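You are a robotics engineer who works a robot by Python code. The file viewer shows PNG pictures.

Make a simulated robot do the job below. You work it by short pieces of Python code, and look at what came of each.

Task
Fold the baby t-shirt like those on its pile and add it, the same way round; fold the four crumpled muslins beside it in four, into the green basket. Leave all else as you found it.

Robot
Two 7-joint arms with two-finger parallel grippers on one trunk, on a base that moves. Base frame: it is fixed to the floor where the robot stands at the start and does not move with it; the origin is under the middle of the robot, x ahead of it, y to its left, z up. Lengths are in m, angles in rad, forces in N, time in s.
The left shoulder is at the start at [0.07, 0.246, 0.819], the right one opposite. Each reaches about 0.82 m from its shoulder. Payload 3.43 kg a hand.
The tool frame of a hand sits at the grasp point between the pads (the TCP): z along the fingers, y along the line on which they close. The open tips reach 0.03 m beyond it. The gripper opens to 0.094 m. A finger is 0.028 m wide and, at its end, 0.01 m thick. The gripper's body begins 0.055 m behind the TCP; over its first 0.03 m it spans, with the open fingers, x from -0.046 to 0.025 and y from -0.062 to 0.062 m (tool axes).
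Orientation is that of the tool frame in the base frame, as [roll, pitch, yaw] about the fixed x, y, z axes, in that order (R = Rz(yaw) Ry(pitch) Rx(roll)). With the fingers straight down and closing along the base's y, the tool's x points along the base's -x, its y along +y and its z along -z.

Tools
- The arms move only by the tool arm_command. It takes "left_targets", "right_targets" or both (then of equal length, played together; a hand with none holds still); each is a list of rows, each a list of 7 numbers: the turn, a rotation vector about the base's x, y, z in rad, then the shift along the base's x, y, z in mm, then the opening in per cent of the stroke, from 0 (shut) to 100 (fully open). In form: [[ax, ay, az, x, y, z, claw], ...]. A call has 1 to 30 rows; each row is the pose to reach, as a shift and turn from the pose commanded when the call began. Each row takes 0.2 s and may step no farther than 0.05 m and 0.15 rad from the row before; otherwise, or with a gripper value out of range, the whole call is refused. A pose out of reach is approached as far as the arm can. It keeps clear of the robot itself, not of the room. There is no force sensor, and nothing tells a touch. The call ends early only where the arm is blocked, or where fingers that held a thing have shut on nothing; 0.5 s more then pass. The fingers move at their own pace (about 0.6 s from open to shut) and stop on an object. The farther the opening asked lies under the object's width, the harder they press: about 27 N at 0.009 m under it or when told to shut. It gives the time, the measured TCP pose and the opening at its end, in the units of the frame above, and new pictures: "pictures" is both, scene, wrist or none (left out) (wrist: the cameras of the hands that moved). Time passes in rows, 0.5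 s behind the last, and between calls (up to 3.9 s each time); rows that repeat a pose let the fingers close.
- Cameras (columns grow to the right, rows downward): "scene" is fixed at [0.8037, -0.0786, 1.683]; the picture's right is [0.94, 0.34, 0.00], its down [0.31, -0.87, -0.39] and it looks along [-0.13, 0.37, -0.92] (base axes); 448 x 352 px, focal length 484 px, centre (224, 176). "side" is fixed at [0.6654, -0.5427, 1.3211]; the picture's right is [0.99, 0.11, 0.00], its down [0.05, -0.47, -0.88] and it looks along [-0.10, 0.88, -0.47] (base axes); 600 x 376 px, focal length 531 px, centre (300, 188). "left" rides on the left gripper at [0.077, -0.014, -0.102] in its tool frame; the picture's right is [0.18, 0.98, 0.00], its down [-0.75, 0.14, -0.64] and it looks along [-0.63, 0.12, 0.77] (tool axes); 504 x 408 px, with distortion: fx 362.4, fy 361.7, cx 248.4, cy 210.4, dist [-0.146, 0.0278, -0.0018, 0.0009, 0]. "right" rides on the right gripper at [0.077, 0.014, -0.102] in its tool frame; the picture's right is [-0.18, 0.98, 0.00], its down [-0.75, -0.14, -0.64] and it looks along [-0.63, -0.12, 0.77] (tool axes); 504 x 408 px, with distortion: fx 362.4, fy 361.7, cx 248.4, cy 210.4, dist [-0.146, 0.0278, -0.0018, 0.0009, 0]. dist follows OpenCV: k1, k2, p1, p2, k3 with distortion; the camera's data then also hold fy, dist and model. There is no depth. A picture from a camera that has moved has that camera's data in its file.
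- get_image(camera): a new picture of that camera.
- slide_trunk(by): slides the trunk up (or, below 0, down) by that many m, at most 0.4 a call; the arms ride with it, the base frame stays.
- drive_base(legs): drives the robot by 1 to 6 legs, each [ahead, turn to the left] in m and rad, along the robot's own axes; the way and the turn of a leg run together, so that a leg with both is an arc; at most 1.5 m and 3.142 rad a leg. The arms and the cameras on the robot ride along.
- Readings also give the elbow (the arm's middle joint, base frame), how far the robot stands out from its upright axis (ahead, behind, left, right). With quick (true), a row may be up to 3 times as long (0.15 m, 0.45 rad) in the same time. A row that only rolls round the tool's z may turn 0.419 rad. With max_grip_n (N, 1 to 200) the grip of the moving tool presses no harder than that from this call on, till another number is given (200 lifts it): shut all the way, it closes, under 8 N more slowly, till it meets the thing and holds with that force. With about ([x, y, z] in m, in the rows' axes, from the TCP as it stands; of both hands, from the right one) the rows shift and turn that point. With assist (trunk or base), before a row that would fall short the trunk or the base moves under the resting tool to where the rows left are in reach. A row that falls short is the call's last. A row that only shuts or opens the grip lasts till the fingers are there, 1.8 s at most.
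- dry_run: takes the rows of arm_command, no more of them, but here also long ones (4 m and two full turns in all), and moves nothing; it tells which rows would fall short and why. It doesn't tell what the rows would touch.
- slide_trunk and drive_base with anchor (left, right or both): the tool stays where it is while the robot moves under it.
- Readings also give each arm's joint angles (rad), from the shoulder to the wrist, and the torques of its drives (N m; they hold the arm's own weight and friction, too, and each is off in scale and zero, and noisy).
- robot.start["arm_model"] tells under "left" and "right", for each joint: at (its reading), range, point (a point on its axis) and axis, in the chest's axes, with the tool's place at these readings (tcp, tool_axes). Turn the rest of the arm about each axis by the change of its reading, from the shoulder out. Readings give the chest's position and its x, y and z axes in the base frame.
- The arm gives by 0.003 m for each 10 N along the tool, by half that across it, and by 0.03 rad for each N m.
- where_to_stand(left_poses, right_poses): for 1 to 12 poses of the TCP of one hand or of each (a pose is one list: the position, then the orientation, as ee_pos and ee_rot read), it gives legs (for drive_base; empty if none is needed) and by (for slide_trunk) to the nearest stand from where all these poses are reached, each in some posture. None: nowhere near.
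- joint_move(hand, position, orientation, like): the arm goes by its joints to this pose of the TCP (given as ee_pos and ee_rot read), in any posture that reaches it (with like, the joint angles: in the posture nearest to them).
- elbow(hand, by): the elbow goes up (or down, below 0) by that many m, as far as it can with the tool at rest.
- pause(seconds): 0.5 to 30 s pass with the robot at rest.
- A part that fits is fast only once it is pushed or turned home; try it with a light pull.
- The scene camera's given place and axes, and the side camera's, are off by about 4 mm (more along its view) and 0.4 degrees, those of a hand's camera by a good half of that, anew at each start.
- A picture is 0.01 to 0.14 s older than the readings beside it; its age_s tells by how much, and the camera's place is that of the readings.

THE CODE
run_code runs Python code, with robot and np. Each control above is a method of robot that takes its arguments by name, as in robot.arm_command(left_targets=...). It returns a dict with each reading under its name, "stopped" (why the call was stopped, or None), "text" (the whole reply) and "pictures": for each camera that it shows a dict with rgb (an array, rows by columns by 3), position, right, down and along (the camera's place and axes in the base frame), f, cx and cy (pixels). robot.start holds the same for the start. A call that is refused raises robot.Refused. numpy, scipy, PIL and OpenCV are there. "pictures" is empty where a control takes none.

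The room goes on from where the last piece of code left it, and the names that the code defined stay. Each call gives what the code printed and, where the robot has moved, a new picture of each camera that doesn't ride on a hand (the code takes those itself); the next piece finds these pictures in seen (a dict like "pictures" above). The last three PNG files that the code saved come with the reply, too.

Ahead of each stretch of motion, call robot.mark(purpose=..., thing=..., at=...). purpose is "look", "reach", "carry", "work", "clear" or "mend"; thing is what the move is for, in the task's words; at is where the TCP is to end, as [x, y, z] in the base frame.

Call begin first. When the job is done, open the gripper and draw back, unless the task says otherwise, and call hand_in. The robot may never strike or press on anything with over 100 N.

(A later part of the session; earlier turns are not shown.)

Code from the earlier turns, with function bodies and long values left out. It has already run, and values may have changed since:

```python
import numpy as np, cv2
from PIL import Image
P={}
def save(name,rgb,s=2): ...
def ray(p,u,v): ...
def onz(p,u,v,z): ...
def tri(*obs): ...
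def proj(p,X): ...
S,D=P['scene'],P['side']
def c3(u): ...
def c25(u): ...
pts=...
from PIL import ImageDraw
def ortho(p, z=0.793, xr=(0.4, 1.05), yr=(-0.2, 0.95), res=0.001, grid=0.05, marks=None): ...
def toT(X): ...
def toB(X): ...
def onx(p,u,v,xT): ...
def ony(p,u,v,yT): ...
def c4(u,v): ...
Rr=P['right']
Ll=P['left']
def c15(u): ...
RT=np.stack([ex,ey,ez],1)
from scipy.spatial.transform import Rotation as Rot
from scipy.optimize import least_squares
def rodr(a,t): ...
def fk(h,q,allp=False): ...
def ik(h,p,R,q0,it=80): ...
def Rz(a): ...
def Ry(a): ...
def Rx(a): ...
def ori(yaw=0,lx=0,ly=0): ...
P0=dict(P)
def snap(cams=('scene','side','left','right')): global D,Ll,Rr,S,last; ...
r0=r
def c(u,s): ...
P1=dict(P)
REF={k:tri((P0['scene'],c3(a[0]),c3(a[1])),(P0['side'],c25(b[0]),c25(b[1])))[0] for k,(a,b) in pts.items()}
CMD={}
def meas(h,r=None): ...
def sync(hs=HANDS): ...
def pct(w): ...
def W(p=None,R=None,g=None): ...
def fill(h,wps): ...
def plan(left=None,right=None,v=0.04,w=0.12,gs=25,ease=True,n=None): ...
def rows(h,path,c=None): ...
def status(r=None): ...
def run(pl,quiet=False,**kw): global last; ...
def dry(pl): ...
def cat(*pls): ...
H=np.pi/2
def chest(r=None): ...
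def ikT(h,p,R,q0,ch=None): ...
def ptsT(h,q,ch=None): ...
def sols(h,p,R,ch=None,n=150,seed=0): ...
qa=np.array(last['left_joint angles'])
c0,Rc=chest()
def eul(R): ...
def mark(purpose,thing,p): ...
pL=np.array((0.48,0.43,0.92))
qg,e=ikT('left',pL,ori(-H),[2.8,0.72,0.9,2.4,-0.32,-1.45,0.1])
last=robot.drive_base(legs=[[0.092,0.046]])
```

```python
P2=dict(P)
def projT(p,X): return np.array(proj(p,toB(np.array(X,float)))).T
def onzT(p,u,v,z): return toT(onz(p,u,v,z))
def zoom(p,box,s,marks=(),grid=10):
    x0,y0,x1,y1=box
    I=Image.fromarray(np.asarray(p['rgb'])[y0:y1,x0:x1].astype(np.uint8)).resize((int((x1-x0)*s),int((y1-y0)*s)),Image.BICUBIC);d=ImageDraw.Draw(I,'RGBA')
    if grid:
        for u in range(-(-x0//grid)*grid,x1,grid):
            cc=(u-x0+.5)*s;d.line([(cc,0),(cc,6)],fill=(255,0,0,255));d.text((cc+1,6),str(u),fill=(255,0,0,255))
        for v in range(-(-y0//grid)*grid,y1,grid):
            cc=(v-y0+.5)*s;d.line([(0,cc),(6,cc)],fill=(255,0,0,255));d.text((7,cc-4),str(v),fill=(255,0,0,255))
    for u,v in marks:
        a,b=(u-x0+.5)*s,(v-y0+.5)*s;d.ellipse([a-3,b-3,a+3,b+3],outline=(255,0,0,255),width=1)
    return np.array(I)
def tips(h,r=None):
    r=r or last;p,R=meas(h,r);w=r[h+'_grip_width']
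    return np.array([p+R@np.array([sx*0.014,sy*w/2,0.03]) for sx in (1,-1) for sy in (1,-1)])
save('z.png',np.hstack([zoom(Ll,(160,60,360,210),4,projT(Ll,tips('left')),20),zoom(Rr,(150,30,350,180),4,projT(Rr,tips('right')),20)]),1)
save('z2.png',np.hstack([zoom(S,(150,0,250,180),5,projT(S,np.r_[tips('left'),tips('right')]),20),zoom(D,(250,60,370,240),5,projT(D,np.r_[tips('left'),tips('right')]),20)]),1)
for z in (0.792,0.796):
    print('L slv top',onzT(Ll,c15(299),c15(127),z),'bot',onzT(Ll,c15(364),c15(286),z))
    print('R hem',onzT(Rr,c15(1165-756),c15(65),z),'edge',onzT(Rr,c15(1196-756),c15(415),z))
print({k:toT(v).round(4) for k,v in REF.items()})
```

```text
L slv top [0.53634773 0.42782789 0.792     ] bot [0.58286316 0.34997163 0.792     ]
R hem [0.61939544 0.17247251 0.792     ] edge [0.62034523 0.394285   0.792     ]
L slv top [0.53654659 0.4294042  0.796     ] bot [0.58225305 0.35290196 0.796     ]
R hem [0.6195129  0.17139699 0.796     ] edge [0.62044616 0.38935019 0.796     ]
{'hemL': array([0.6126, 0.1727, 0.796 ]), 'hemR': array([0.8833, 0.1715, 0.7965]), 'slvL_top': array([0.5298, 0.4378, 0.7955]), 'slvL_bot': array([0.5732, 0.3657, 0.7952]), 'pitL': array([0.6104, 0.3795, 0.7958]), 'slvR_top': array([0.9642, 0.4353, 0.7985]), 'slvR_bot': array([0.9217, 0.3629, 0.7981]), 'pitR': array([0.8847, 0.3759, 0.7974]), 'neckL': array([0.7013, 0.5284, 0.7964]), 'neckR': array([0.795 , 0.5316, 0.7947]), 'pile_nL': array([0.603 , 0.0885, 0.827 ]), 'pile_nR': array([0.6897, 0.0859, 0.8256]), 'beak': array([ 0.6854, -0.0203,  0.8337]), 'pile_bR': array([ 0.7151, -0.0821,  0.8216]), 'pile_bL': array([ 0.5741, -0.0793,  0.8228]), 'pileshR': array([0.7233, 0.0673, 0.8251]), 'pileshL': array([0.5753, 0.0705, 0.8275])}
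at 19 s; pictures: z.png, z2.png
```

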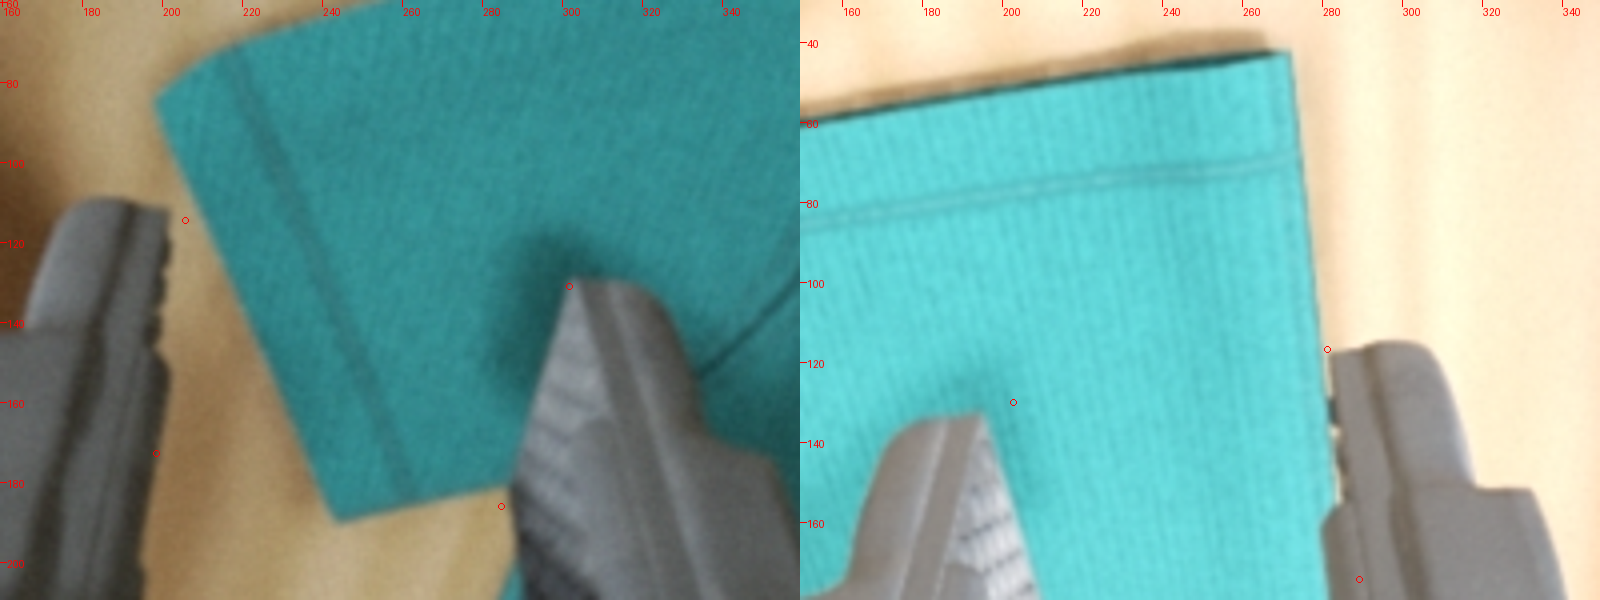

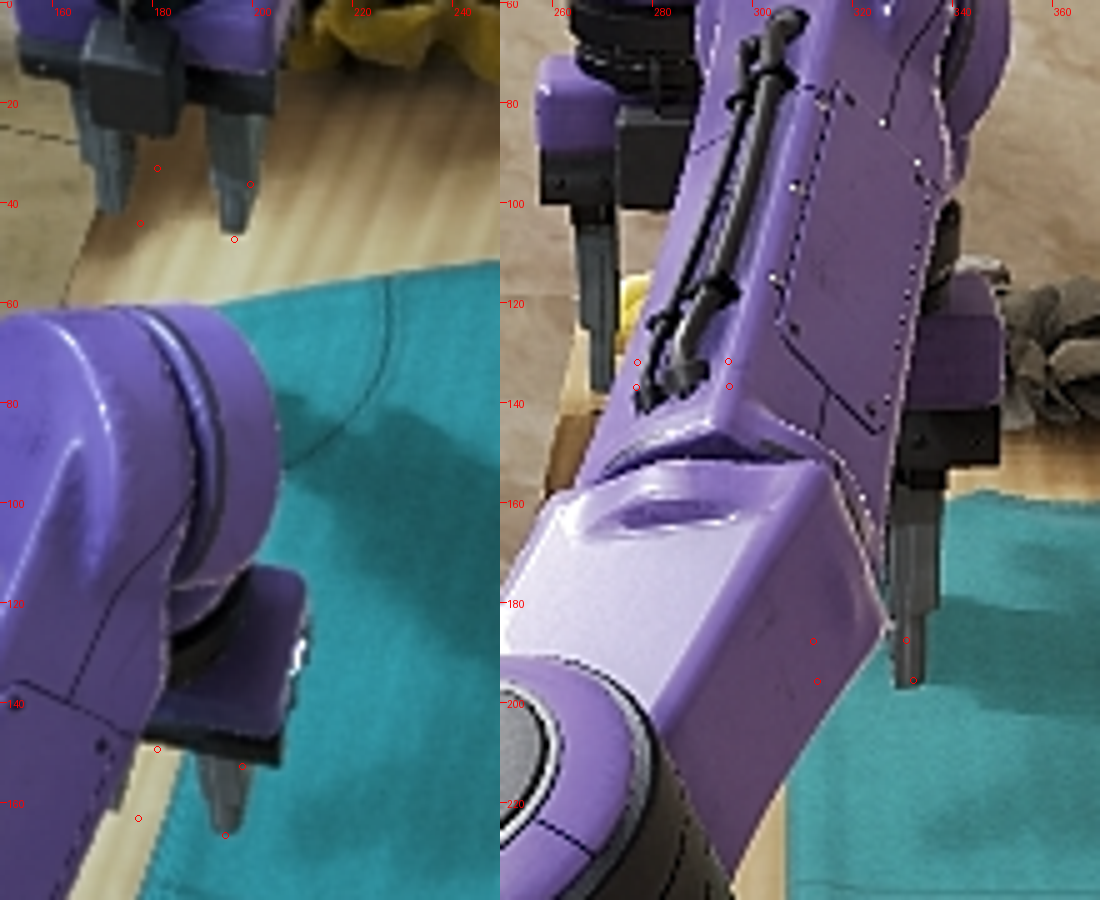

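```python
r1=r0;r2=last
def camadj(p,d,frame=None):
    q=dict(p);Rc=np.stack([p['right'],p['down'],p['along']],1);Rc=Rot.from_matrix(Rc).as_matrix()
    Rn=Rc@Rot.from_rotvec(d[3:]).as_matrix();q['position']=np.array(p['position'])+Rc@d[:3]
    q['right'],q['down'],q['along']=Rn.T;return q
names=list(pts)
hobs=[(0,'left','slvL_bot',464,253),(0,'left','slvL_top',604,199),(0,'left','pitL',476,303)]
hobs+=[(1,'right',k,u-756,v) for k,(u,v) in dict(hemL=(1099,150),hemR=(1157,361),slvL_bot=(1317,61),pitL=(1335,101),neckL=(1491,168),neckR=(1476,248)).items()]
hobs+=[(1,'left','neckL',218,89),(1,'left','neckR',219,194)]
hobs=[(i,h,k,c15(u),c15(v)) for i,h,k,u,v in hobs]
hobs+=[(2,'left','slvL_top',198,84),(2,'left','slvL_bot',243.2,190),(2,'right','hemL',271.8,42),(1,'right','pile_nL',20+c(853,6),70+c(281,6)),(1,'right','pile_nR',20+c(977,6),70+c(601,6))]
PP=[P0,P1,P2];RS=[robot.start,r1,r2]
def toolB(h,r): return np.array(r[h+'_ee_pos']),Rot.from_euler('xyz',r[h+'_ee_rot']).as_matrix()
# fingertip ends in fixed cameras: (stage,hand,cam,tool x,side,u,v)
fobs=[(2,'left','scene',-0.013,-1,171.7,42),(2,'left','scene',-0.013,1,196.3,46.3),(2,'right','scene',0.013,-1,194.5,166.3),(2,'left','side',-0.013,-1,270,138.3),(2,'right','side',0.013,-1,331.2,197),
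(1,'right','scene',0,-1,c(318,4),c(327,4)),(1,'right','side',0,-1,c(946,4),c(235,4)),(1,'left','side',0,-1,c(1275,4),c(84,4)),(0,'left','side',0,-1,c25(574),c25(386)),(0,'left','scene',0,-1,c3(324),c3(306)),(0,'right','side',0,1,c25(205),c25(601))]
def drift(X,d): # stage frame -> world (= stage 2 frame)
    o=np.array([0.2,0.33,0]);return Rz(d[2])@(X-o)+o+np.array([d[0],d[1],0])
def undrift(X,d):
    o=np.array([0.2,0.33,0]);return Rz(-d[2])@(X-o-np.array([d[0],d[1],0]))+o
CN=['scene','side','left','right']
def unpack(x): return dict(zip(CN,x[:24].reshape(4,6))),[x[24:27],x[27:30],np.zeros(3)],x[30],dict(zip(names,x[31:].reshape(-1,3)))
def res(x,show=False):
    cd,dr,dw,X=unpack(x);out=[]
    for cn in CN:
        s=1 if cn in('scene','side') else 0.6
        out+=list(cd[cn]/(s*np.array([.003,.003,.006,.005,.005,.005])))
    out+=list(dr[0]/[.01,.01,.02])+list(dr[1]/[.003,.003,.006])+[dw/0.002]
    fc={cn:camadj(P0[cn],cd[cn]) for cn in CN[:2]}
    for k,(a,b) in pts.items():
        s=1.0 if not k.startswith(('pile_b','pilesh')) else 4
        X0=undrift(X[k],dr[0])
        out+=list((np.array(proj(fc['scene'],X0))-[c3(a[0]),c3(a[1])])/(0.6*s))+list((np.array(proj(fc['side'],X0))-[c25(b[0]),c25(b[1])])/(0.7*s))
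    for i,h,k,u,v in hobs:
        e=(np.array(proj(camadj(PP[i][h],cd[h]),undrift(X[k],dr[i])))-[u,v]);out+=list(e/1.2)
        if show: print(i,h,k,e.round(1))
    for i,h,cn,tx,sd,u,v in fobs:
        p,R=toolB(h,RS[i]);w=RS[i][h+'_grip_width']
        Y=p+R@np.array([tx,sd*(w/2+dw+(0.0045 if tx else 0.008)),0.03])
        e=np.array(proj(fc[cn],undrift(drift(Y,dr[i]),dr[0])))-[u,v];out+=list(e/0.8)
        if show: print(i,h,cn,e.round(1))
    for h,tx,sd,u,v in [('left',.0135,-1,201.3,111.5),('left',.0135,1,301.8,128.7),('left',-.0135,1,286.8,181),('right',.0135,1,281.8,117.5),('right',.0135,-1,195.3,132.5)]:
        p,R=toolB(h,r2);w=r2[h+'_grip_width']
        e=np.array(proj(camadj(P2[h],cd[h]),p+R@np.array([tx,sd*(w/2+dw),0.03])))-[u,v];out+=list(e/1.5)
        if show: print(h,'tip',e.round(1))
    return np.array(out)
x0=np.r_[np.zeros(31),np.array([REF[k] for k in names]).ravel()]
sol=least_squares(res,x0,loss='soft_l1',x_scale=0.003);res(sol.x,True)
cd,dr,dw,XX=unpack(sol.x);print({k:v.round(4) for k,v in cd.items()},np.round(dr,4),dw)
for k in names: print(k,toT(XX[k]).round(4))
```

```text
0 left slvL_bot [-0.   0.4]
0 left slvL_top [ 0.4 -0.6]
0 left pitL [-0.3 -0.2]
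1 right hemL [ 0.2 -0.5]
1 right hemR [0.1 0.9]
1 right slvL_bot [-0.1  0.1]
1 right pitL [ 0.4 -0.2]
1 right neckL [-0.7 -0.5]
1 right neckR [-0.4  0. ]
1 left neckL [-0.2 -0.3]
1 left neckR [ 0.2 -0.5]
2 left slvL_top [1.3 0.3]
2 left slvL_bot [-0.3 -0.4]
2 right hemL [-0.2  0. ]
1 right pile_nL [ 0.2 -0.1]
1 right pile_nR [0.2 0.7]
2 left scene [0.5 0.3]
2 left scene [0.1 0.2]
2 right scene [ 0.3 -0.5]
2 left side [0.2 0.3]
2 right side [0.4 0.6]
1 right scene [ 0.3 -0.1]
1 right side [-0.6  0. ]
1 left side [-0.3  0.3]
0 left side [-0.4  0.6]
0 left scene [-0.3 -0. ]
0 right side [ 0.3 -3.2]
left tip [-0.1 -0. ]
left tip [0.3 0.1]
left tip [-1.1  1.3]
right tip [-0.2  0.1]
right tip [ 0.8 -0.4]
{'scene': array([ 0.0012, -0.0005,  0.0035,  0.0002,  0.0007,  0.0009]), 'side': array([ 0.0002, -0.0033,  0.0088,  0.0014,  0.0034,  0.0019]), 'left': array([0.0006, 0.0016, 0.0008, 0.0012, 0.0007, 0.0009]), 'right': array([ 0.0014, -0.0011,  0.0043, -0.0002, -0.0002, -0.0008])} [[ 0.0037 -0.0004 -0.0015]
 [ 0.0008 -0.0012  0.0016]
 [ 0.      0.      0.    ]] 0.0009538044883743169
hemL [0.6193 0.1695 0.8041]
hemR [0.8867 0.1693 0.802 ]
slvL_top [0.5381 0.4313 0.8038]
slvL_bot [0.5822 0.3588 0.8047]
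pitL [0.6182 0.3735 0.8043]
slvR_top [0.968  0.4295 0.8048]
slvR_bot [0.9255 0.358  0.8045]
pitR [0.8889 0.3709 0.804 ]
neckL [0.7086 0.5237 0.8025]
neckR [0.8008 0.5238 0.8029]
pile_nL [0.6096 0.0866 0.8343]
pile_nR [0.6948 0.0845 0.8317]
beak [ 0.6903 -0.0206  0.84  ]
pile_bR [ 0.7193 -0.0818  0.8283]
pile_bL [ 0.5804 -0.0788  0.83  ]
pileshR [0.7281 0.0659 0.8315]
pileshL [0.582  0.0692 0.8344]
at 19 s; pictures: none, as the robot has not moved
```

```python
def fixcam(cn,p):
    q=camadj(p,cd[cn])
    if cn in ('scene','side'):
        q['position']=drift(q['position'],dr[0])
        for k in ('right','down','along'): q[k]=Rz(dr[0][2])@q[k]
    return q
RAW={}
def snap(cams=('scene','side','left','right')):
    global S,D,Ll,Rr
    for cn in cams:
        RAW[cn]=robot.get_image(camera=cn)['pictures'][cn];P[cn]=fixcam(cn,RAW[cn])
    S,D,Ll,Rr=P['scene'],P['side'],P['left'],P['right']
    return dict(P)
def orthoT(p,z=0.802,xr=(0.47,1.02),yr=(-0.15,0.80),res=0.001,grid=0.05,marks=None):
    xs=np.arange(xr[0],xr[1]-1e-9,res);ys=np.arange(yr[1],yr[0]+1e-9,-res)
    X,Y=np.meshgrid(xs,ys);Wd=toB(np.stack([X,Y,np.full_like(X,z)],-1))
    u,v=proj(p,Wd)
    im=cv2.remap(np.asarray(p['rgb']).astype(np.uint8),u.astype(np.float32),v.astype(np.float32),cv2.INTER_CUBIC)
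    if grid is None: return im
    I=Image.fromarray(im);d=ImageDraw.Draw(I,'RGBA')
    for x in np.arange(np.ceil(xr[0]/grid-1e-6)*grid,xr[1],grid):
        cc=(x-xr[0])/res;d.line([(cc,0),(cc,I.height)],fill=(0,0,0,45));d.text((cc+2,2),'%.2f'%x,fill=(255,0,0,255))
    for y in np.arange(np.ceil(yr[0]/grid-1e-6)*grid,yr[1],grid):
        r=(yr[1]-y)/res;d.line([(0,r),(I.width,r)],fill=(0,0,0,45));d.text((2,r+1),'%.2f'%y,fill=(255,0,0,255))
    for m in (marks if marks is not None else []):
        cc=(m[0]-xr[0])/res;r=(yr[1]-m[1])/res;d.ellipse([cc-4,r-4,cc+4,r+4],outline=(255,0,0,255),width=2)
    return np.array(I)
A2=snap()
mark('reach','baby t-shirt',(0.57,0.426,0.832))
run(plan(left=[W((0.570,0.426,0.846),ori(-H))],right=[W((0.638,0.190,0.846),ori(H))],v=0.03))
A3=snap()
save('z.png',np.hstack([zoom(Ll,(100,20,400,250),2.6,projT(Ll,tips('left')),20),zoom(Rr,(100,20,400,250),2.6,projT(Rr,tips('right')),20)]),1)
save('o.png',np.vstack([np.hstack([orthoT(A['left'],0.804,(0.52,0.68),(0.34,0.48),0.0003,0.02),orthoT(A['right'],0.804,(0.56,0.72),(0.14,0.28),0.0003,0.02)]) for A in (A2,A3)]),1)
print(last['left_joint torques'],last['right_joint torques'])
```

```text
left T [0.5686 0.4258 0.846 ] err mm [-1.4 -0.2  0. ] rot err 0.004 w 0.039 q [ 2.53  0.67  0.94  2.42 -0.64 -1.33  0.18] elb [0.48 0.72 1.17]
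right T [0.6367 0.1899 0.8465] err mm [-1.3 -0.1  0.5] rot err 0.003 w 0.032 q [ 1.36  0.81  1.96  2.22 -0.68 -2.34  0.69] elb [ 0.55 -0.12  0.94]
chest [0.262 0.314 0.98 ] t 20.6 stopped None
[7.06, -0.04, 4.48, -6.08, -0.08, -0.03, 0.08] [12.72, 1.55, 7.44, 0.36, -0.22, 0.1, -0.06]
at 21 s; pictures: scene, side, z.png, o.png
```

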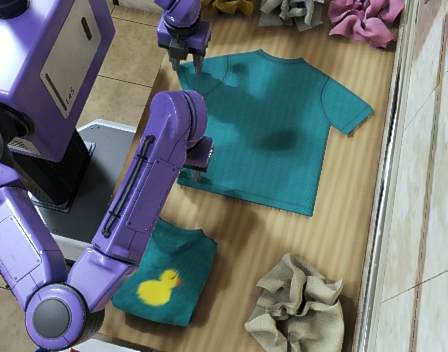

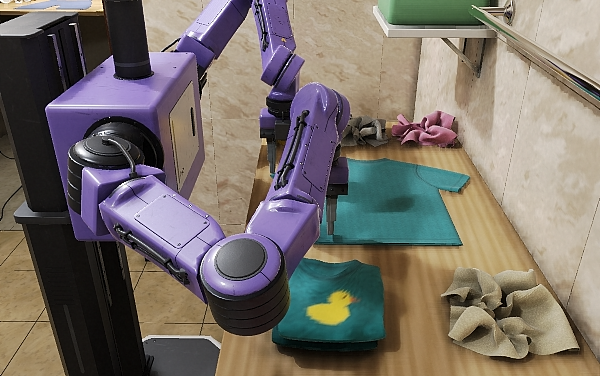

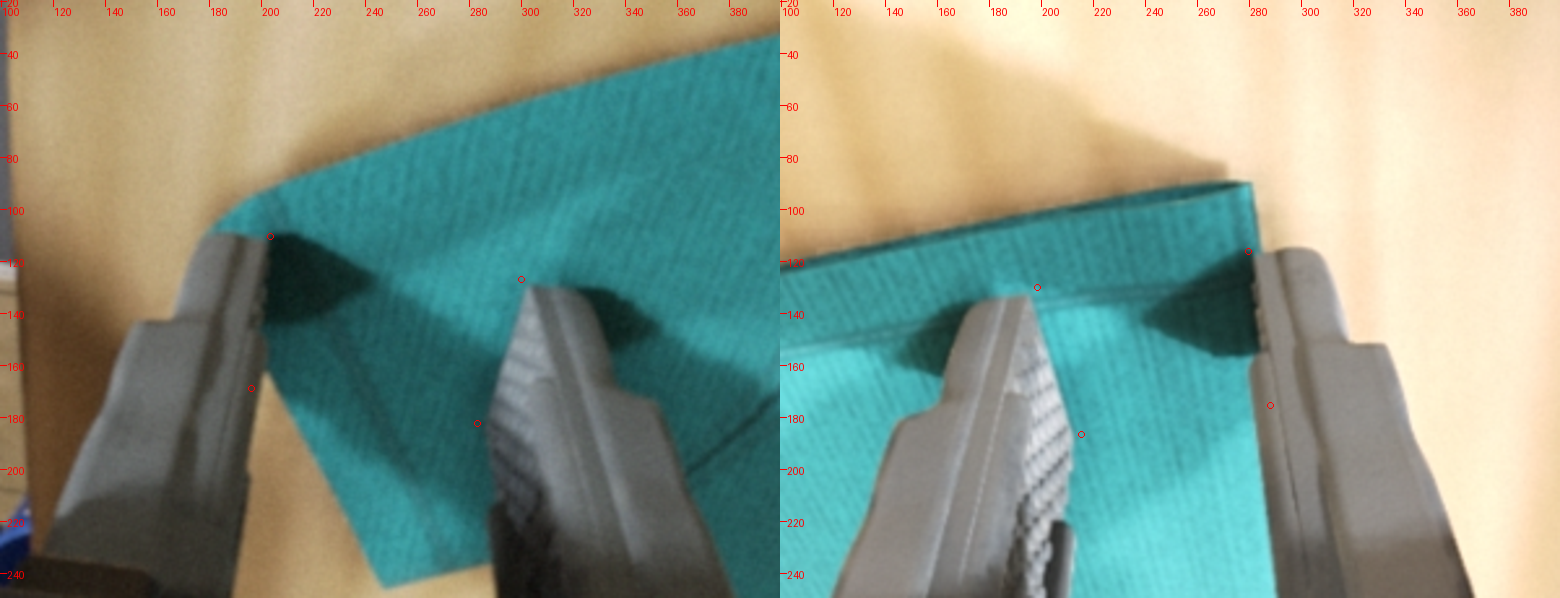

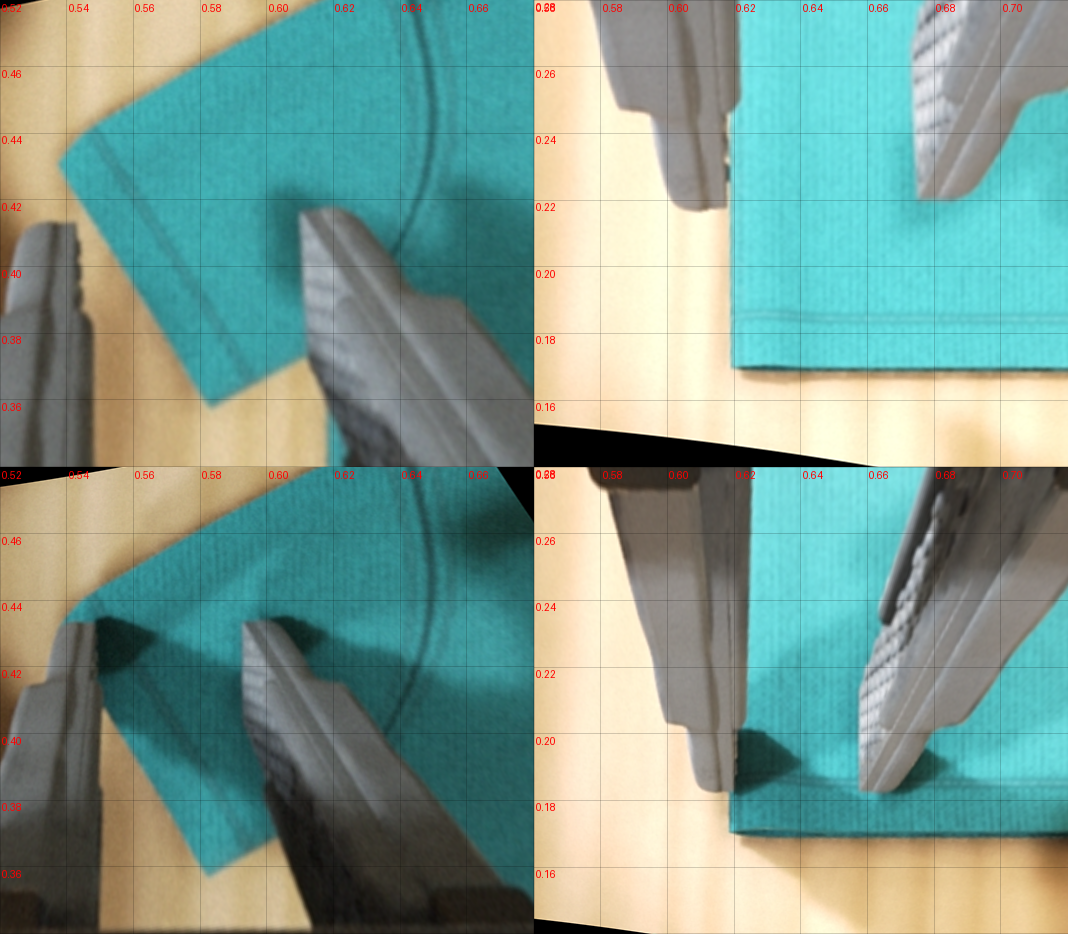

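```python
run(plan(left=[W((0.571,0.426,0.829))],right=[W((0.640,0.190,0.829))],v=0.008))
print(last['left_joint torques'],last['right_joint torques'])
def hands(box=(100,20,400,250),s=2.6,name='z.png'):
    save(name,np.hstack([zoom(Ll,box,s,grid=20),zoom(Rr,box,s,grid=20)]),1)
A4=snap();hands()
```

```text
left T [0.5698 0.4259 0.8321] err mm [-1.2 -0.1  3.1] rot err 0.006 w 0.039 q [ 2.5   0.66  0.92  2.43 -0.71 -1.28  0.19] elb [0.49 0.72 1.16]
right T [0.6385 0.1903 0.8327] err mm [-1.5  0.3  3.7] rot err 0.005 w 0.032 q [ 1.32  0.81  1.96  2.22 -0.74 -2.31  0.66] elb [ 0.55 -0.12  0.94]
chest [0.261 0.314 0.98 ] t 21.6 stopped None
[5.55, -1.59, 3.27, -4.32, 0.28, 0.19, 0.02] [10.18, 1.54, 5.35, 0.46, -0.08, 0.38, -0.06]
at 22 s; pictures: scene, side, z.png
```

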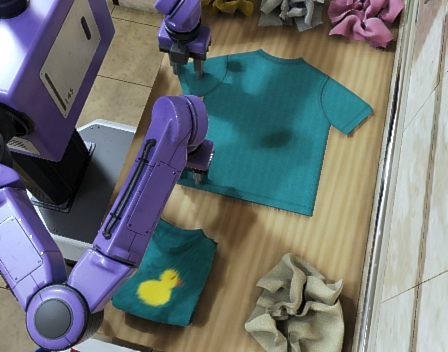

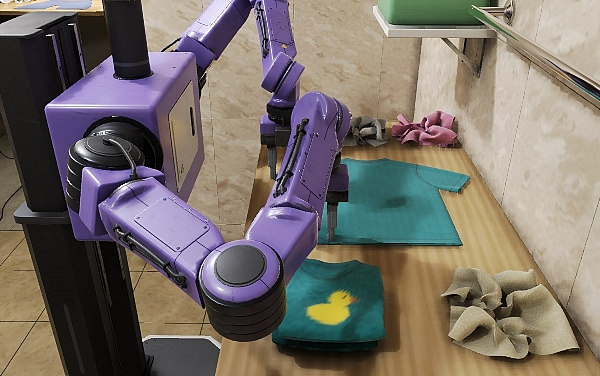

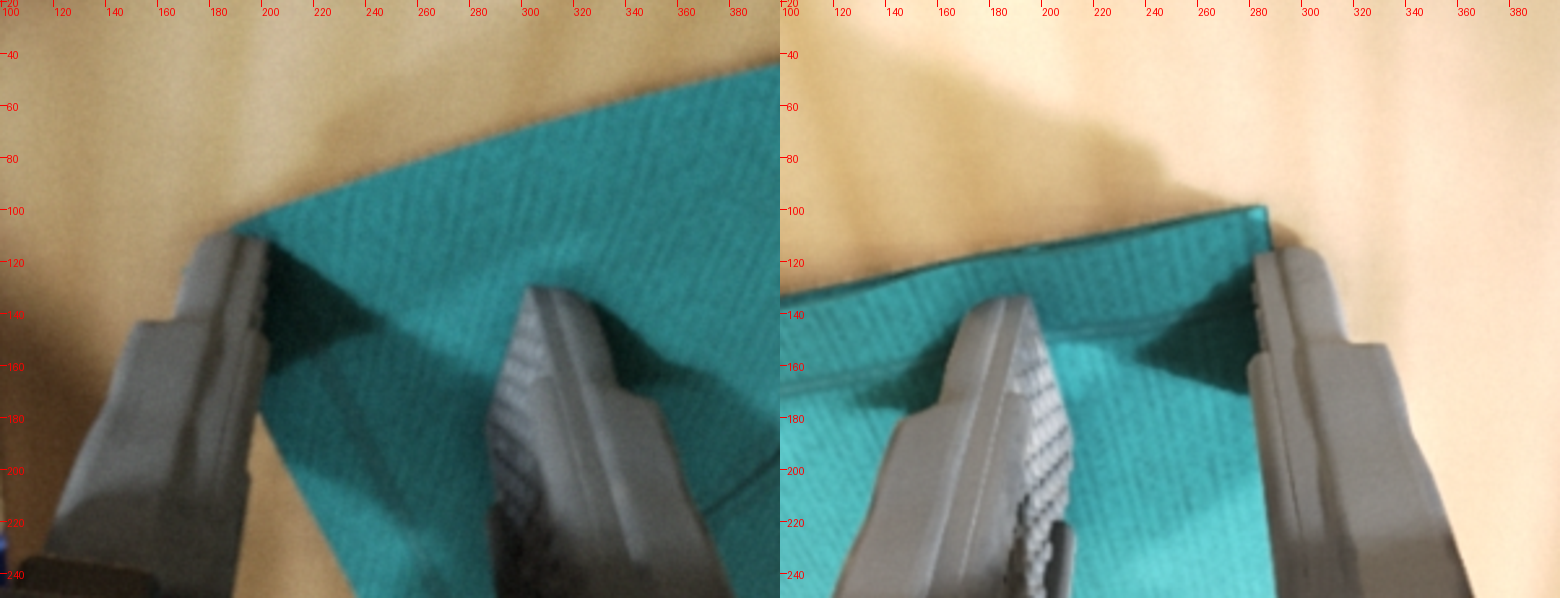

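```python
mark('work','baby t-shirt',(0.583,0.426,0.831))
run(plan(left=[W((0.573,0.426,0.831),g=36),W((0.583,0.426,0.831),g=0)],right=[W((0.642,0.190,0.8313),g=29),W((0.650,0.190,0.8313),g=0)],gs=6,ease=False))
A5=snap();hands()
```

```text
left T [0.5814 0.4262 0.8325] err mm [-1.6  0.2  1.5] rot err 0.006 w 0.0038 q [ 2.48  0.66  0.91  2.39 -0.7  -1.29  0.16] elb [0.49 0.72 1.16]
right T [0.6483 0.1902 0.8332] err mm [-1.7  0.2  1.9] rot err 0.005 w 0.0051 q [ 1.3   0.79  1.97  2.19 -0.74 -2.34  0.65] elb [ 0.55 -0.12  0.93]
chest [0.262 0.314 0.98 ] t 23.4 stopped None
at 23 s; pictures: scene, side, z.png
```

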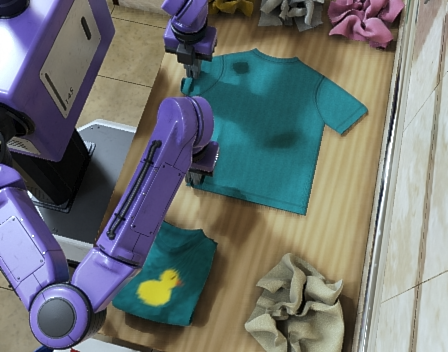

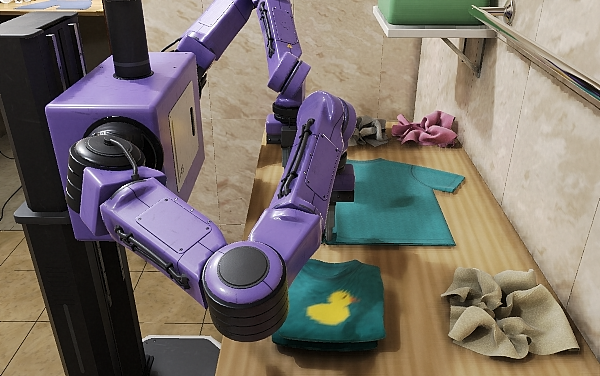

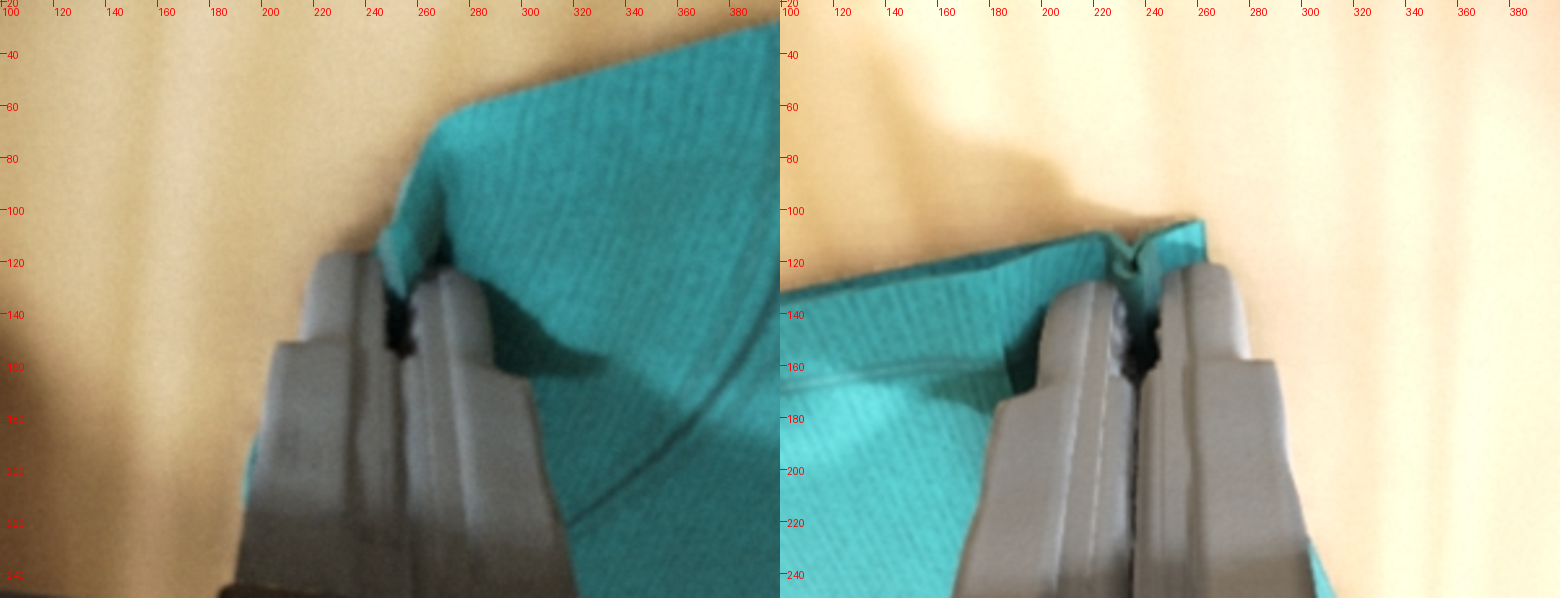

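```python
save('o.png',np.hstack([orthoT(S,0.804,(0.50,1.0),(0.12,0.58),0.0006),orthoT(D,0.804,(0.50,1.0),(0.12,0.58),0.0006)]),1)
save('o2.png',np.hstack([orthoT(Ll,0.804,(0.52,0.76),(0.30,0.54),0.0004,0.02),orthoT(Rr,0.804,(0.56,0.80),(0.12,0.36),0.0004,0.02)]),1)
```

```text
at 23 s; pictures: o.png, o2.png
```

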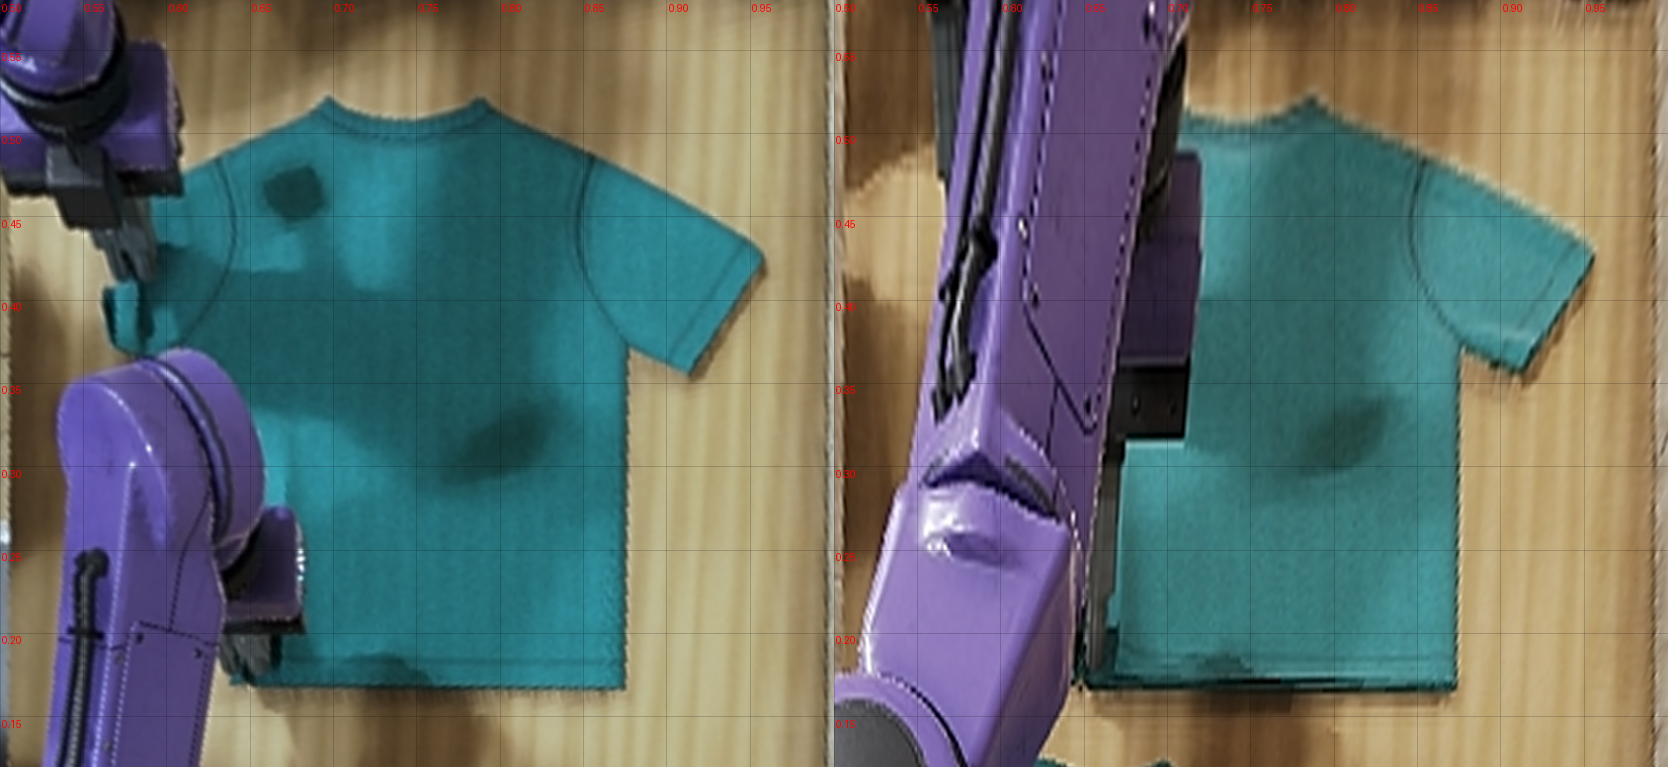

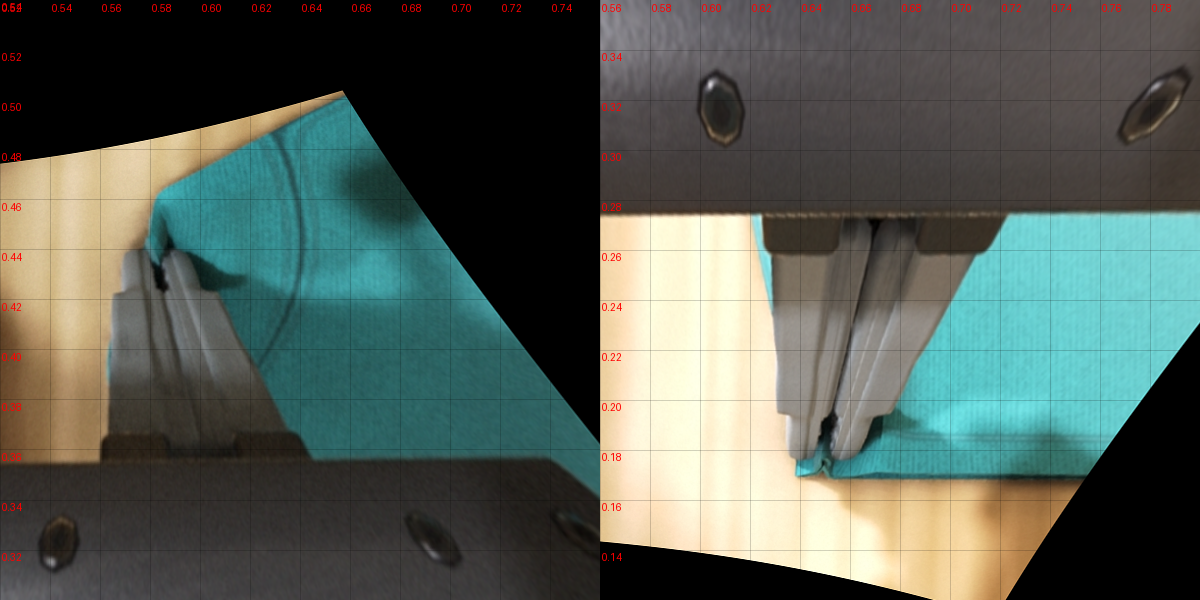

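```python
def TW(tip,R,g=None): return W(np.array(tip,float)-0.03*R[:,2],R,g)
def sim(pl,every=3):
    for h,x in pl.items():
        q=np.array(last[h+'_joint angles']);zs=[]
        for i,(p,R,g) in enumerate(x):
            q,e=ikT(h,p,R,q);ps=ptsT(h,q);zs.append(ps[3][2])
        print(h,'end q',q.round(2),'e',round(e,4),'elbow',ps[3].round(2),'min elbow z',round(min(zs),3),'wrist',ps[5].round(2))
pl=plan(left=[TW((0.603,0.426,0.846),ori(-H,-0.12)),TW((0.662,0.426,0.880),ori(-H,-0.3)),TW((0.722,0.426,0.860),ori(-H,-0.5)),TW((0.750,0.426,0.826),ori(-H,-0.62))],
        right=[TW((0.655,0.190,0.820),ori(H,-0.12)),TW((0.668,0.190,0.832),ori(H,-0.33)),TW((0.686,0.190,0.828),ori(H,-0.55)),TW((0.694,0.190,0.820),ori(H,-0.70))],v=0.02)
sim(pl);d=dry(pl)
if 'short' not in d['text']:
    mark('work','baby t-shirt',pl['left'][-1][0]);run(pl)
    A6=snap();hands((0,0,504,300),1.55)
    save('o.png',np.hstack([zoom(S,(140,20,380,240),3.4,grid=0),zoom(D,(260,60,480,260),3.74,grid=0)]),1)
```

```text
left end q [ 2.    0.21  0.85  1.1   0.28 -2.24 -0.15] e 0.0 elbow [0.6  0.6  1.08] min elbow z 1.083 wrist [0.88 0.43 1.01]
right end q [ 1.59  0.52  1.56  1.39  0.14 -2.67  0.56] e 0.0 elbow [ 0.6  -0.05  0.99] min elbow z 0.937 wrist [0.84 0.19 0.99]
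14 rows: every row is in reach
STOPPED time_s: 26.3
left_ee_pos: [0.6775, 0.4883, 0.8952]
left_ee_rot: [-2.691, 0.0, 1.662]
left_grip_width: 0.0038
left_joint angles: [2.231, 0.387, 0.916, 1.504, 0.061, -1.986, -0.131]
left_joint torques: [12.41, 0.46, 5.53, -7.51, 0.61, -0.36, 0.12]
left_elbow: [0.5, 0.697, 1.136]
right_ee_pos: [0.6749, 0.2513, 0.8559]
right_ee_rot: [2.653, 0.003, -1.478]
right_grip_width: 0.0051
right_joint angles: [1.557, 0.628, 1.709, 1.646, -0.134, -2.513, 0.552]
right_joint torques: [16.67, 1.17, 8.5, 0.32, 0.13, 0.16, -0.03]
right_elbow: [0.589, -0.024, 0.9811]
left joints allow a turn about the tool's z of: [3.84, -3.316]
right joints allow a turn about the tool's z of: [3.84, -3.84]
trunk travel left (down, up): [-0.561, 0.279]
robot x, y, heading: [0.2333, 0.3337, 0.097]
stands out: [0.59, 0.27, 0.41, 0.46]
chest position: [0.2326, 0.3364, 0.9804]
chest axes: [[0.9956, 0.0935, 0.0001], [-0.0935, 0.9956, 0.0006], [0.0, -0.0006, 1.0]]
stopped in row 12 (left hand): the arm was blocked; the commanded pose is now the measured one
left T [0.7191 0.4247 0.8952] err mm [0. 0. 0.] rot err 0.0 w 0.0038 q [ 2.23  0.39  0.92  1.5   0.06 -1.99 -0.13] elb [0.56 0.65 1.14]
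right T [0.6949 0.1889 0.8559] err mm [0. 0. 0.] rot err 0.0 w 0.0051 q [ 1.56  0.63  1.71  1.65 -0.13 -2.51  0.55] elb [ 0.58 -0.08  0.98]
chest [0.262 0.314 0.98 ] t 26.3 stopped stopped in row 12 (left hand): the arm was blocked; the commanded pose is now the measured one
Traceback (most recent call last):
  File "code22", line 13, in <module>
    mark('work','baby t-shirt',pl['left'][-1][0]);run(pl)
                                                  ~~~^^^^
  File "code10", line 63, in run
    print('STOPPED',r['text']);sync(list(pl));status();raise RuntimeError('stopped')
                                                       ^^^^^^^^^^^^^^^^^^^^^^^^^^^^^
RuntimeError: stopped
at 26 s; pictures: scene, side
```

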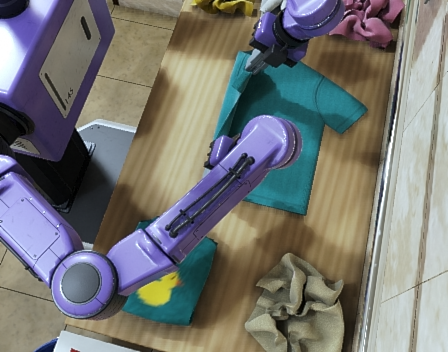

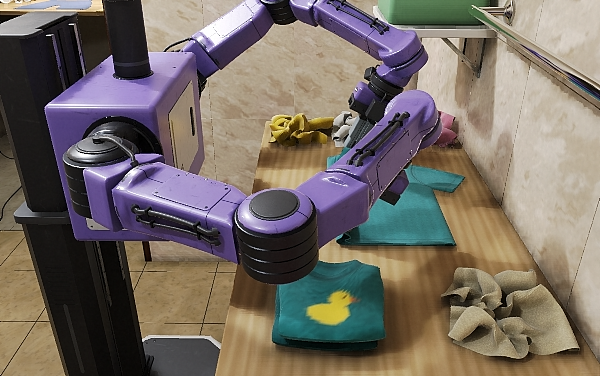

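```python
A6=snap();hands((0,0,504,300),1.55)
save('o.png',np.hstack([zoom(P0['side'],(340,0,540,130),4,grid=0),zoom(D,(340,0,540,130),4,grid=0)]),1)
D0=fixcam('side',P0['side']);S0=fixcam('scene',P0['scene'])
ZT=0.800
bw=np.array([onzT(D0,c25(u),c25(v),ZT) for u,v in [(1160,375),(1255,512),(1332,635),(1498,905)]]);print(bw.round(3))
xw=bw[1:,0].mean()
ys=onx(D0,*c4(986,148),xw)[1]
print('shelf near',ys,ony(D0,*c4(553,148),ys),ony(D0,*c4(553,120),ys))
zs=ony(D0,*c4(553,120),ys)[2];print('far',onzT(D0,*c4(493,25),zs),'basket',onzT(D0,*c4(560,97),zs),onzT(D0,*c4(950,97),zs))
print('rail',onx(D0,*c4(1040,45),xw),ony(D0,*c4(900,42),onx(D0,*c4(1040,45),xw)[1]))
print('front edge',[onzT(S0,c3(u),c3(v),ZT).round(3) for u,v in [(551,2),(383,455),(197,972)]],onzT(D0,c25(666),c25(303),ZT))
print(ptsT('left',last['left_joint angles']).round(3))
```

```text
[[ 0.994  0.578  0.8  ]
 [ 1.     0.315  0.8  ]
 [ 0.999  0.148  0.8  ]
 [ 0.995 -0.091  0.8  ]]
shelf near 0.4990879515509531 [0.78019284 0.49908795 1.08347762] [0.77911589 0.49908795 1.09730622]
far [0.7797299  0.78087084 1.09730622] basket [0.79056515 0.55719949 1.09730622] [0.99569186 0.55957325 1.09730622]
rail [0.99795615 0.45041978 1.14228519] [0.93209005 0.45041978 1.14351465]
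front edge [array([0.503, 0.615, 0.8  ]), array([0.503, 0.212, 0.8  ]), array([ 0.506, -0.132,  0.8  ])] [0.5073309  0.76400091 0.8       ]
[[0.332 0.491 0.981]
 [0.331 0.56  0.981]
 [0.395 0.593 1.03 ]
 [0.561 0.648 1.136]
 [0.652 0.585 1.126]
 [0.802 0.425 1.067]
 [0.778 0.425 1.017]]
at 27 s; pictures: z.png, o.png
```

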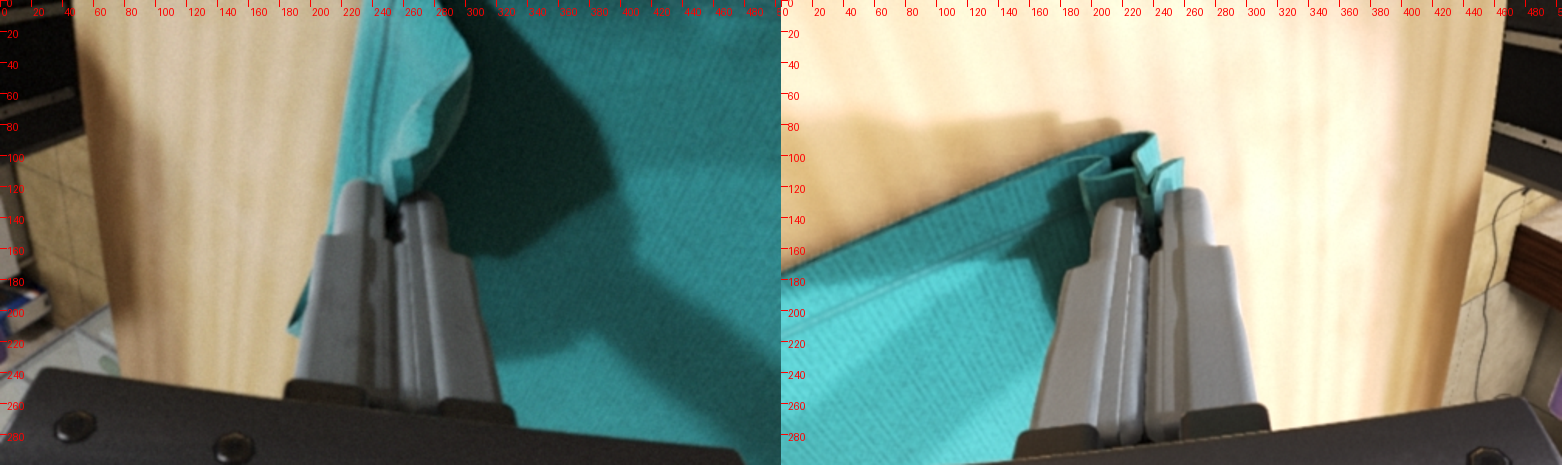

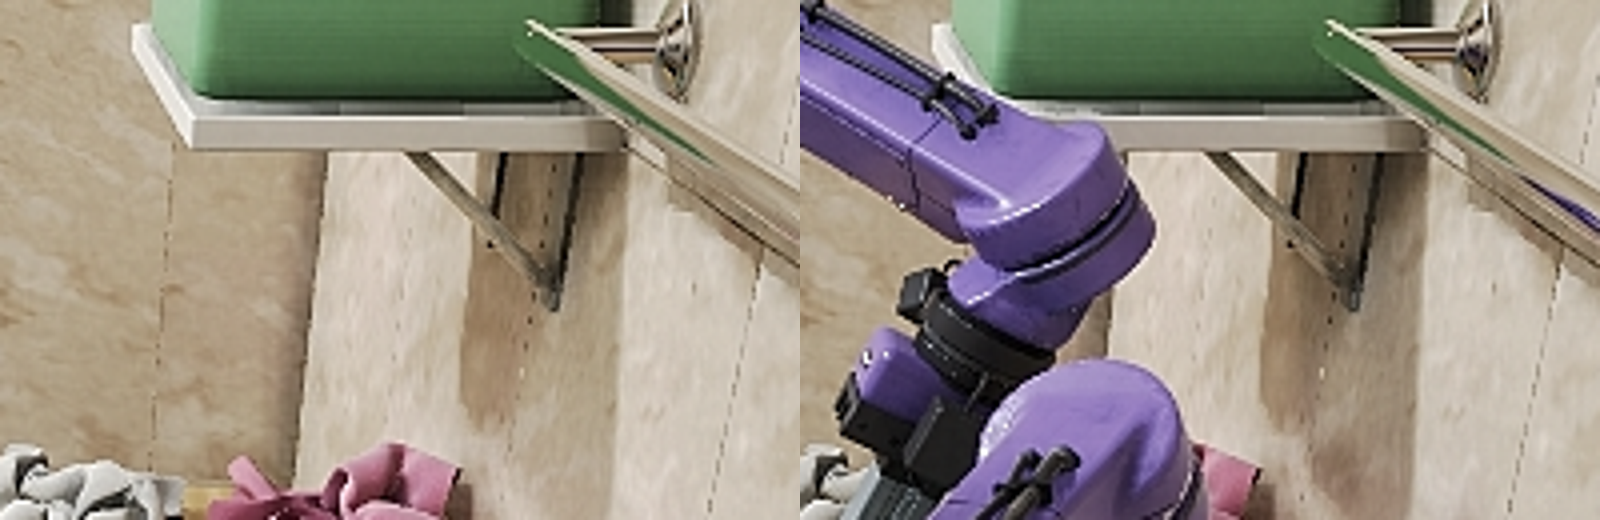

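```python
BOX={'shelf':((0.779,0.499,1.083),(1.0,0.785,1.098)),'basket':((0.778,0.535,1.098),(1.0,0.79,1.24)),'bracket':((0.92,0.565,1.0),(1.0,0.74,1.083)),
     'rail':((0.916,-0.6,1.127),(0.95,0.47,1.16)),'railpost':((0.93,0.425,1.115),(1.0,0.48,1.17)),'wall':((0.998,-2,0),(1.2,2,3)),'table':((0.503,-0.45,0.76),(1.0,0.766,0.800)),
     'pile':((0.575,-0.09,0.8),(0.73,0.09,0.842)),'heaps':((0.51,0.60,0.8),(1.0,0.78,0.865))}
def spheres(h,q,ch=None):
    c0,Rc=ch or chest();p,R,ps,ax=fk(h,q,True);p=Rc@p+c0;R=Rc@R;ps=ps@Rc.T+c0
    out=[]
    for s in np.linspace(0.3,1,4): out.append(('upper',ps[1]+s*(ps[3]-ps[1]),0.06))
    out.append(('elbow',ps[3],0.072))
    for s in np.linspace(0,1,3): out.append(('fore',ps[3]+s*(ps[4]-ps[3]),0.052))
    for s in np.linspace(0,1,9): out.append(('fore',ps[4]+s*(ps[5]-ps[4]),0.048))
    out.append(('wrist',ps[5],0.058));out.append(('wrist',ps[6],0.045))
    sy=-0.014 if h=='left' else 0.014
    out.append(('cam',p+R@np.array([0.08,sy,-0.105]),0.022))
    for x in (-0.046,0.025):
        for y in (-0.062,0.062):
            for z in (-0.055,-0.11): out.append(('body',p+R@np.array([x,y,z]),0.002))
    return out
def clearance(h,q,ch=None,skip=()):
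    best=(9,'','')
    sp=spheres(h,q,ch);C=np.array([s[1] for s in sp]);r=np.array([s[2] for s in sp])
    for n,(lo,hi) in BOX.items():
        if n in skip: continue
        d=np.linalg.norm(np.maximum(np.maximum(np.array(lo)-C,C-np.array(hi)),0),axis=1)-r;i=d.argmin()
        if d[i]<best[0]: best=(round(float(d[i]),3),n,sp[i][0])
    return best
def sim(pl,qs=None,ch=None,skip=(),verbose=True):
    Q={};worst=9
    for h,x in pl.items():
        q=np.array((qs or {}).get(h,last[h+'_joint angles']));b=(9,);em=0;Q[h]=[]
        for i,(p,R,g) in enumerate(x):
            q,e=ikT(h,p,R,q,ch);cl=clearance(h,q,ch,skip)+(i,);em=max(em,e);Q[h].append(q)
            if cl[0]<b[0]: b=cl
        worst=min(worst,b[0])
        if verbose: print(h,'end q',q.round(2),'max ik err',round(em,4),'elbow',ptsT(h,q,ch)[3].round(2),'clear',b)
    if len(pl)==2:
        b=(9,)
        for i,(a,bb) in enumerate(zip(Q['left'],Q['right'])):
            A=spheres('left',a,ch);B=spheres('right',bb,ch)
            d=np.linalg.norm(np.array([s[1] for s in A])[:,None]-np.array([s[1] for s in B])[None],axis=2)-np.array([s[2] for s in A])[:,None]-np.array([s[2] for s in B])[None]
            k=np.unravel_index(d.argmin(),d.shape)
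            if d.min()<b[0]: b=(round(float(d.min()),3),A[k[0]][0],B[k[1]][0],i)
        if verbose: print('between arms',b)
    return worst,Q
def swivel(h,q,dz,ch=None):
    q=np.array(q);c0,Rc=ch or chest();p,R=fk(h,q);z0=ptsT(h,q,ch)[3][2]
    for i in range(300):
        pp,RR,ps,axs=fk(h,q,True);J=np.vstack([np.cross(axs,pp-ps).T,axs.T]);n=np.linalg.svd(J)[2][-1]
        dzn=(ptsT(h,q+1e-3*n,ch)[3][2]-ptsT(h,q,ch)[3][2])/1e-3;rem=z0+dz-ptsT(h,q,ch)[3][2]
        if abs(rem)<1e-3: break
        q,_=ik(h,p,R,q+n*np.clip(rem/dzn,-0.04,0.04))
    return q
print(clearance('left',last['left_joint angles']))
pl=plan(left=[TW((0.728,0.426,0.848),ori(-H,-0.48)),TW((0.750,0.426,0.826),ori(-H,-0.55))],
        right=[TW((0.690,0.190,0.826),ori(H,-0.6)),TW((0.698,0.190,0.820),ori(H,-0.70))],v=0.02)
for dz in (-0.06,-0.1,-0.14,-0.18):
    q=swivel('left',last['left_joint angles'],dz);print(dz,q.round(2),clearance('left',q));sim(pl,{'left':q})
```

```text
(-0.012, 'shelf', 'fore')
-0.06 [ 1.97  0.51  1.28  1.5  -0.06 -2.22  0.18] (-0.018, 'shelf', 'fore')
left end q [ 1.84  0.36  1.23  1.19  0.   -2.34  0.09] max ik err 0.0 elbow [0.6  0.64 1.05] clear (-0.02, 'shelf', 'fore', 0)
right end q [ 1.61  0.5   1.53  1.37  0.14 -2.65  0.52] max ik err 0.0 elbow [ 0.6  -0.05  0.99] clear (0.043, 'table', 'body', 3)
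between arms (0.123, 'wrist', 'wrist', 3)
-0.1 [ 1.79  0.53  1.52  1.5  -0.08 -2.42  0.4 ] (-0.014, 'shelf', 'fore')
left end q [ 1.7   0.39  1.46  1.19 -0.03 -2.52  0.29] max ik err 0.0 elbow [0.61 0.64 1.01] clear (-0.012, 'shelf', 'fore', 0)
right end q [ 1.61  0.5   1.53  1.37  0.14 -2.65  0.52] max ik err 0.0 elbow [ 0.6  -0.05  0.99] clear (0.043, 'table', 'body', 3)
between arms (0.123, 'wrist', 'wrist', 3)
-0.14 [ 1.61  0.52  1.76  1.5  -0.   -2.69  0.68] (-0.008, 'shelf', 'fore')
left end q [ 1.56  0.39  1.7   1.19  0.03 -2.79  0.58] max ik err 0.0 elbow [0.61 0.64 0.98] clear (-0.002, 'shelf', 'fore', 0)
right end q [ 1.61  0.5   1.53  1.37  0.14 -2.65  0.52] max ik err 0.0 elbow [ 0.6  -0.05  0.99] clear (0.043, 'table', 'body', 3)
between arms (0.123, 'wrist', 'wrist', 3)
-0.18 [ 1.54  0.51  1.86  1.5   0.09 -2.85  0.86] (-0.005, 'shelf', 'fore')
left end q [ 1.54  0.38  1.72  1.19  0.05 -2.83  0.62] max ik err 0.0001 elbow [0.61 0.64 0.98] clear (0.001, 'shelf', 'fore', 0)
right end q [ 1.61  0.5   1.53  1.37  0.14 -2.65  0.52] max ik err 0.0 elbow [ 0.6  -0.05  0.99] clear (0.043, 'table', 'body', 3)
between arms (0.123, 'wrist', 'wrist', 3)
at 27 s; pictures: none, as the robot has not moved
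```

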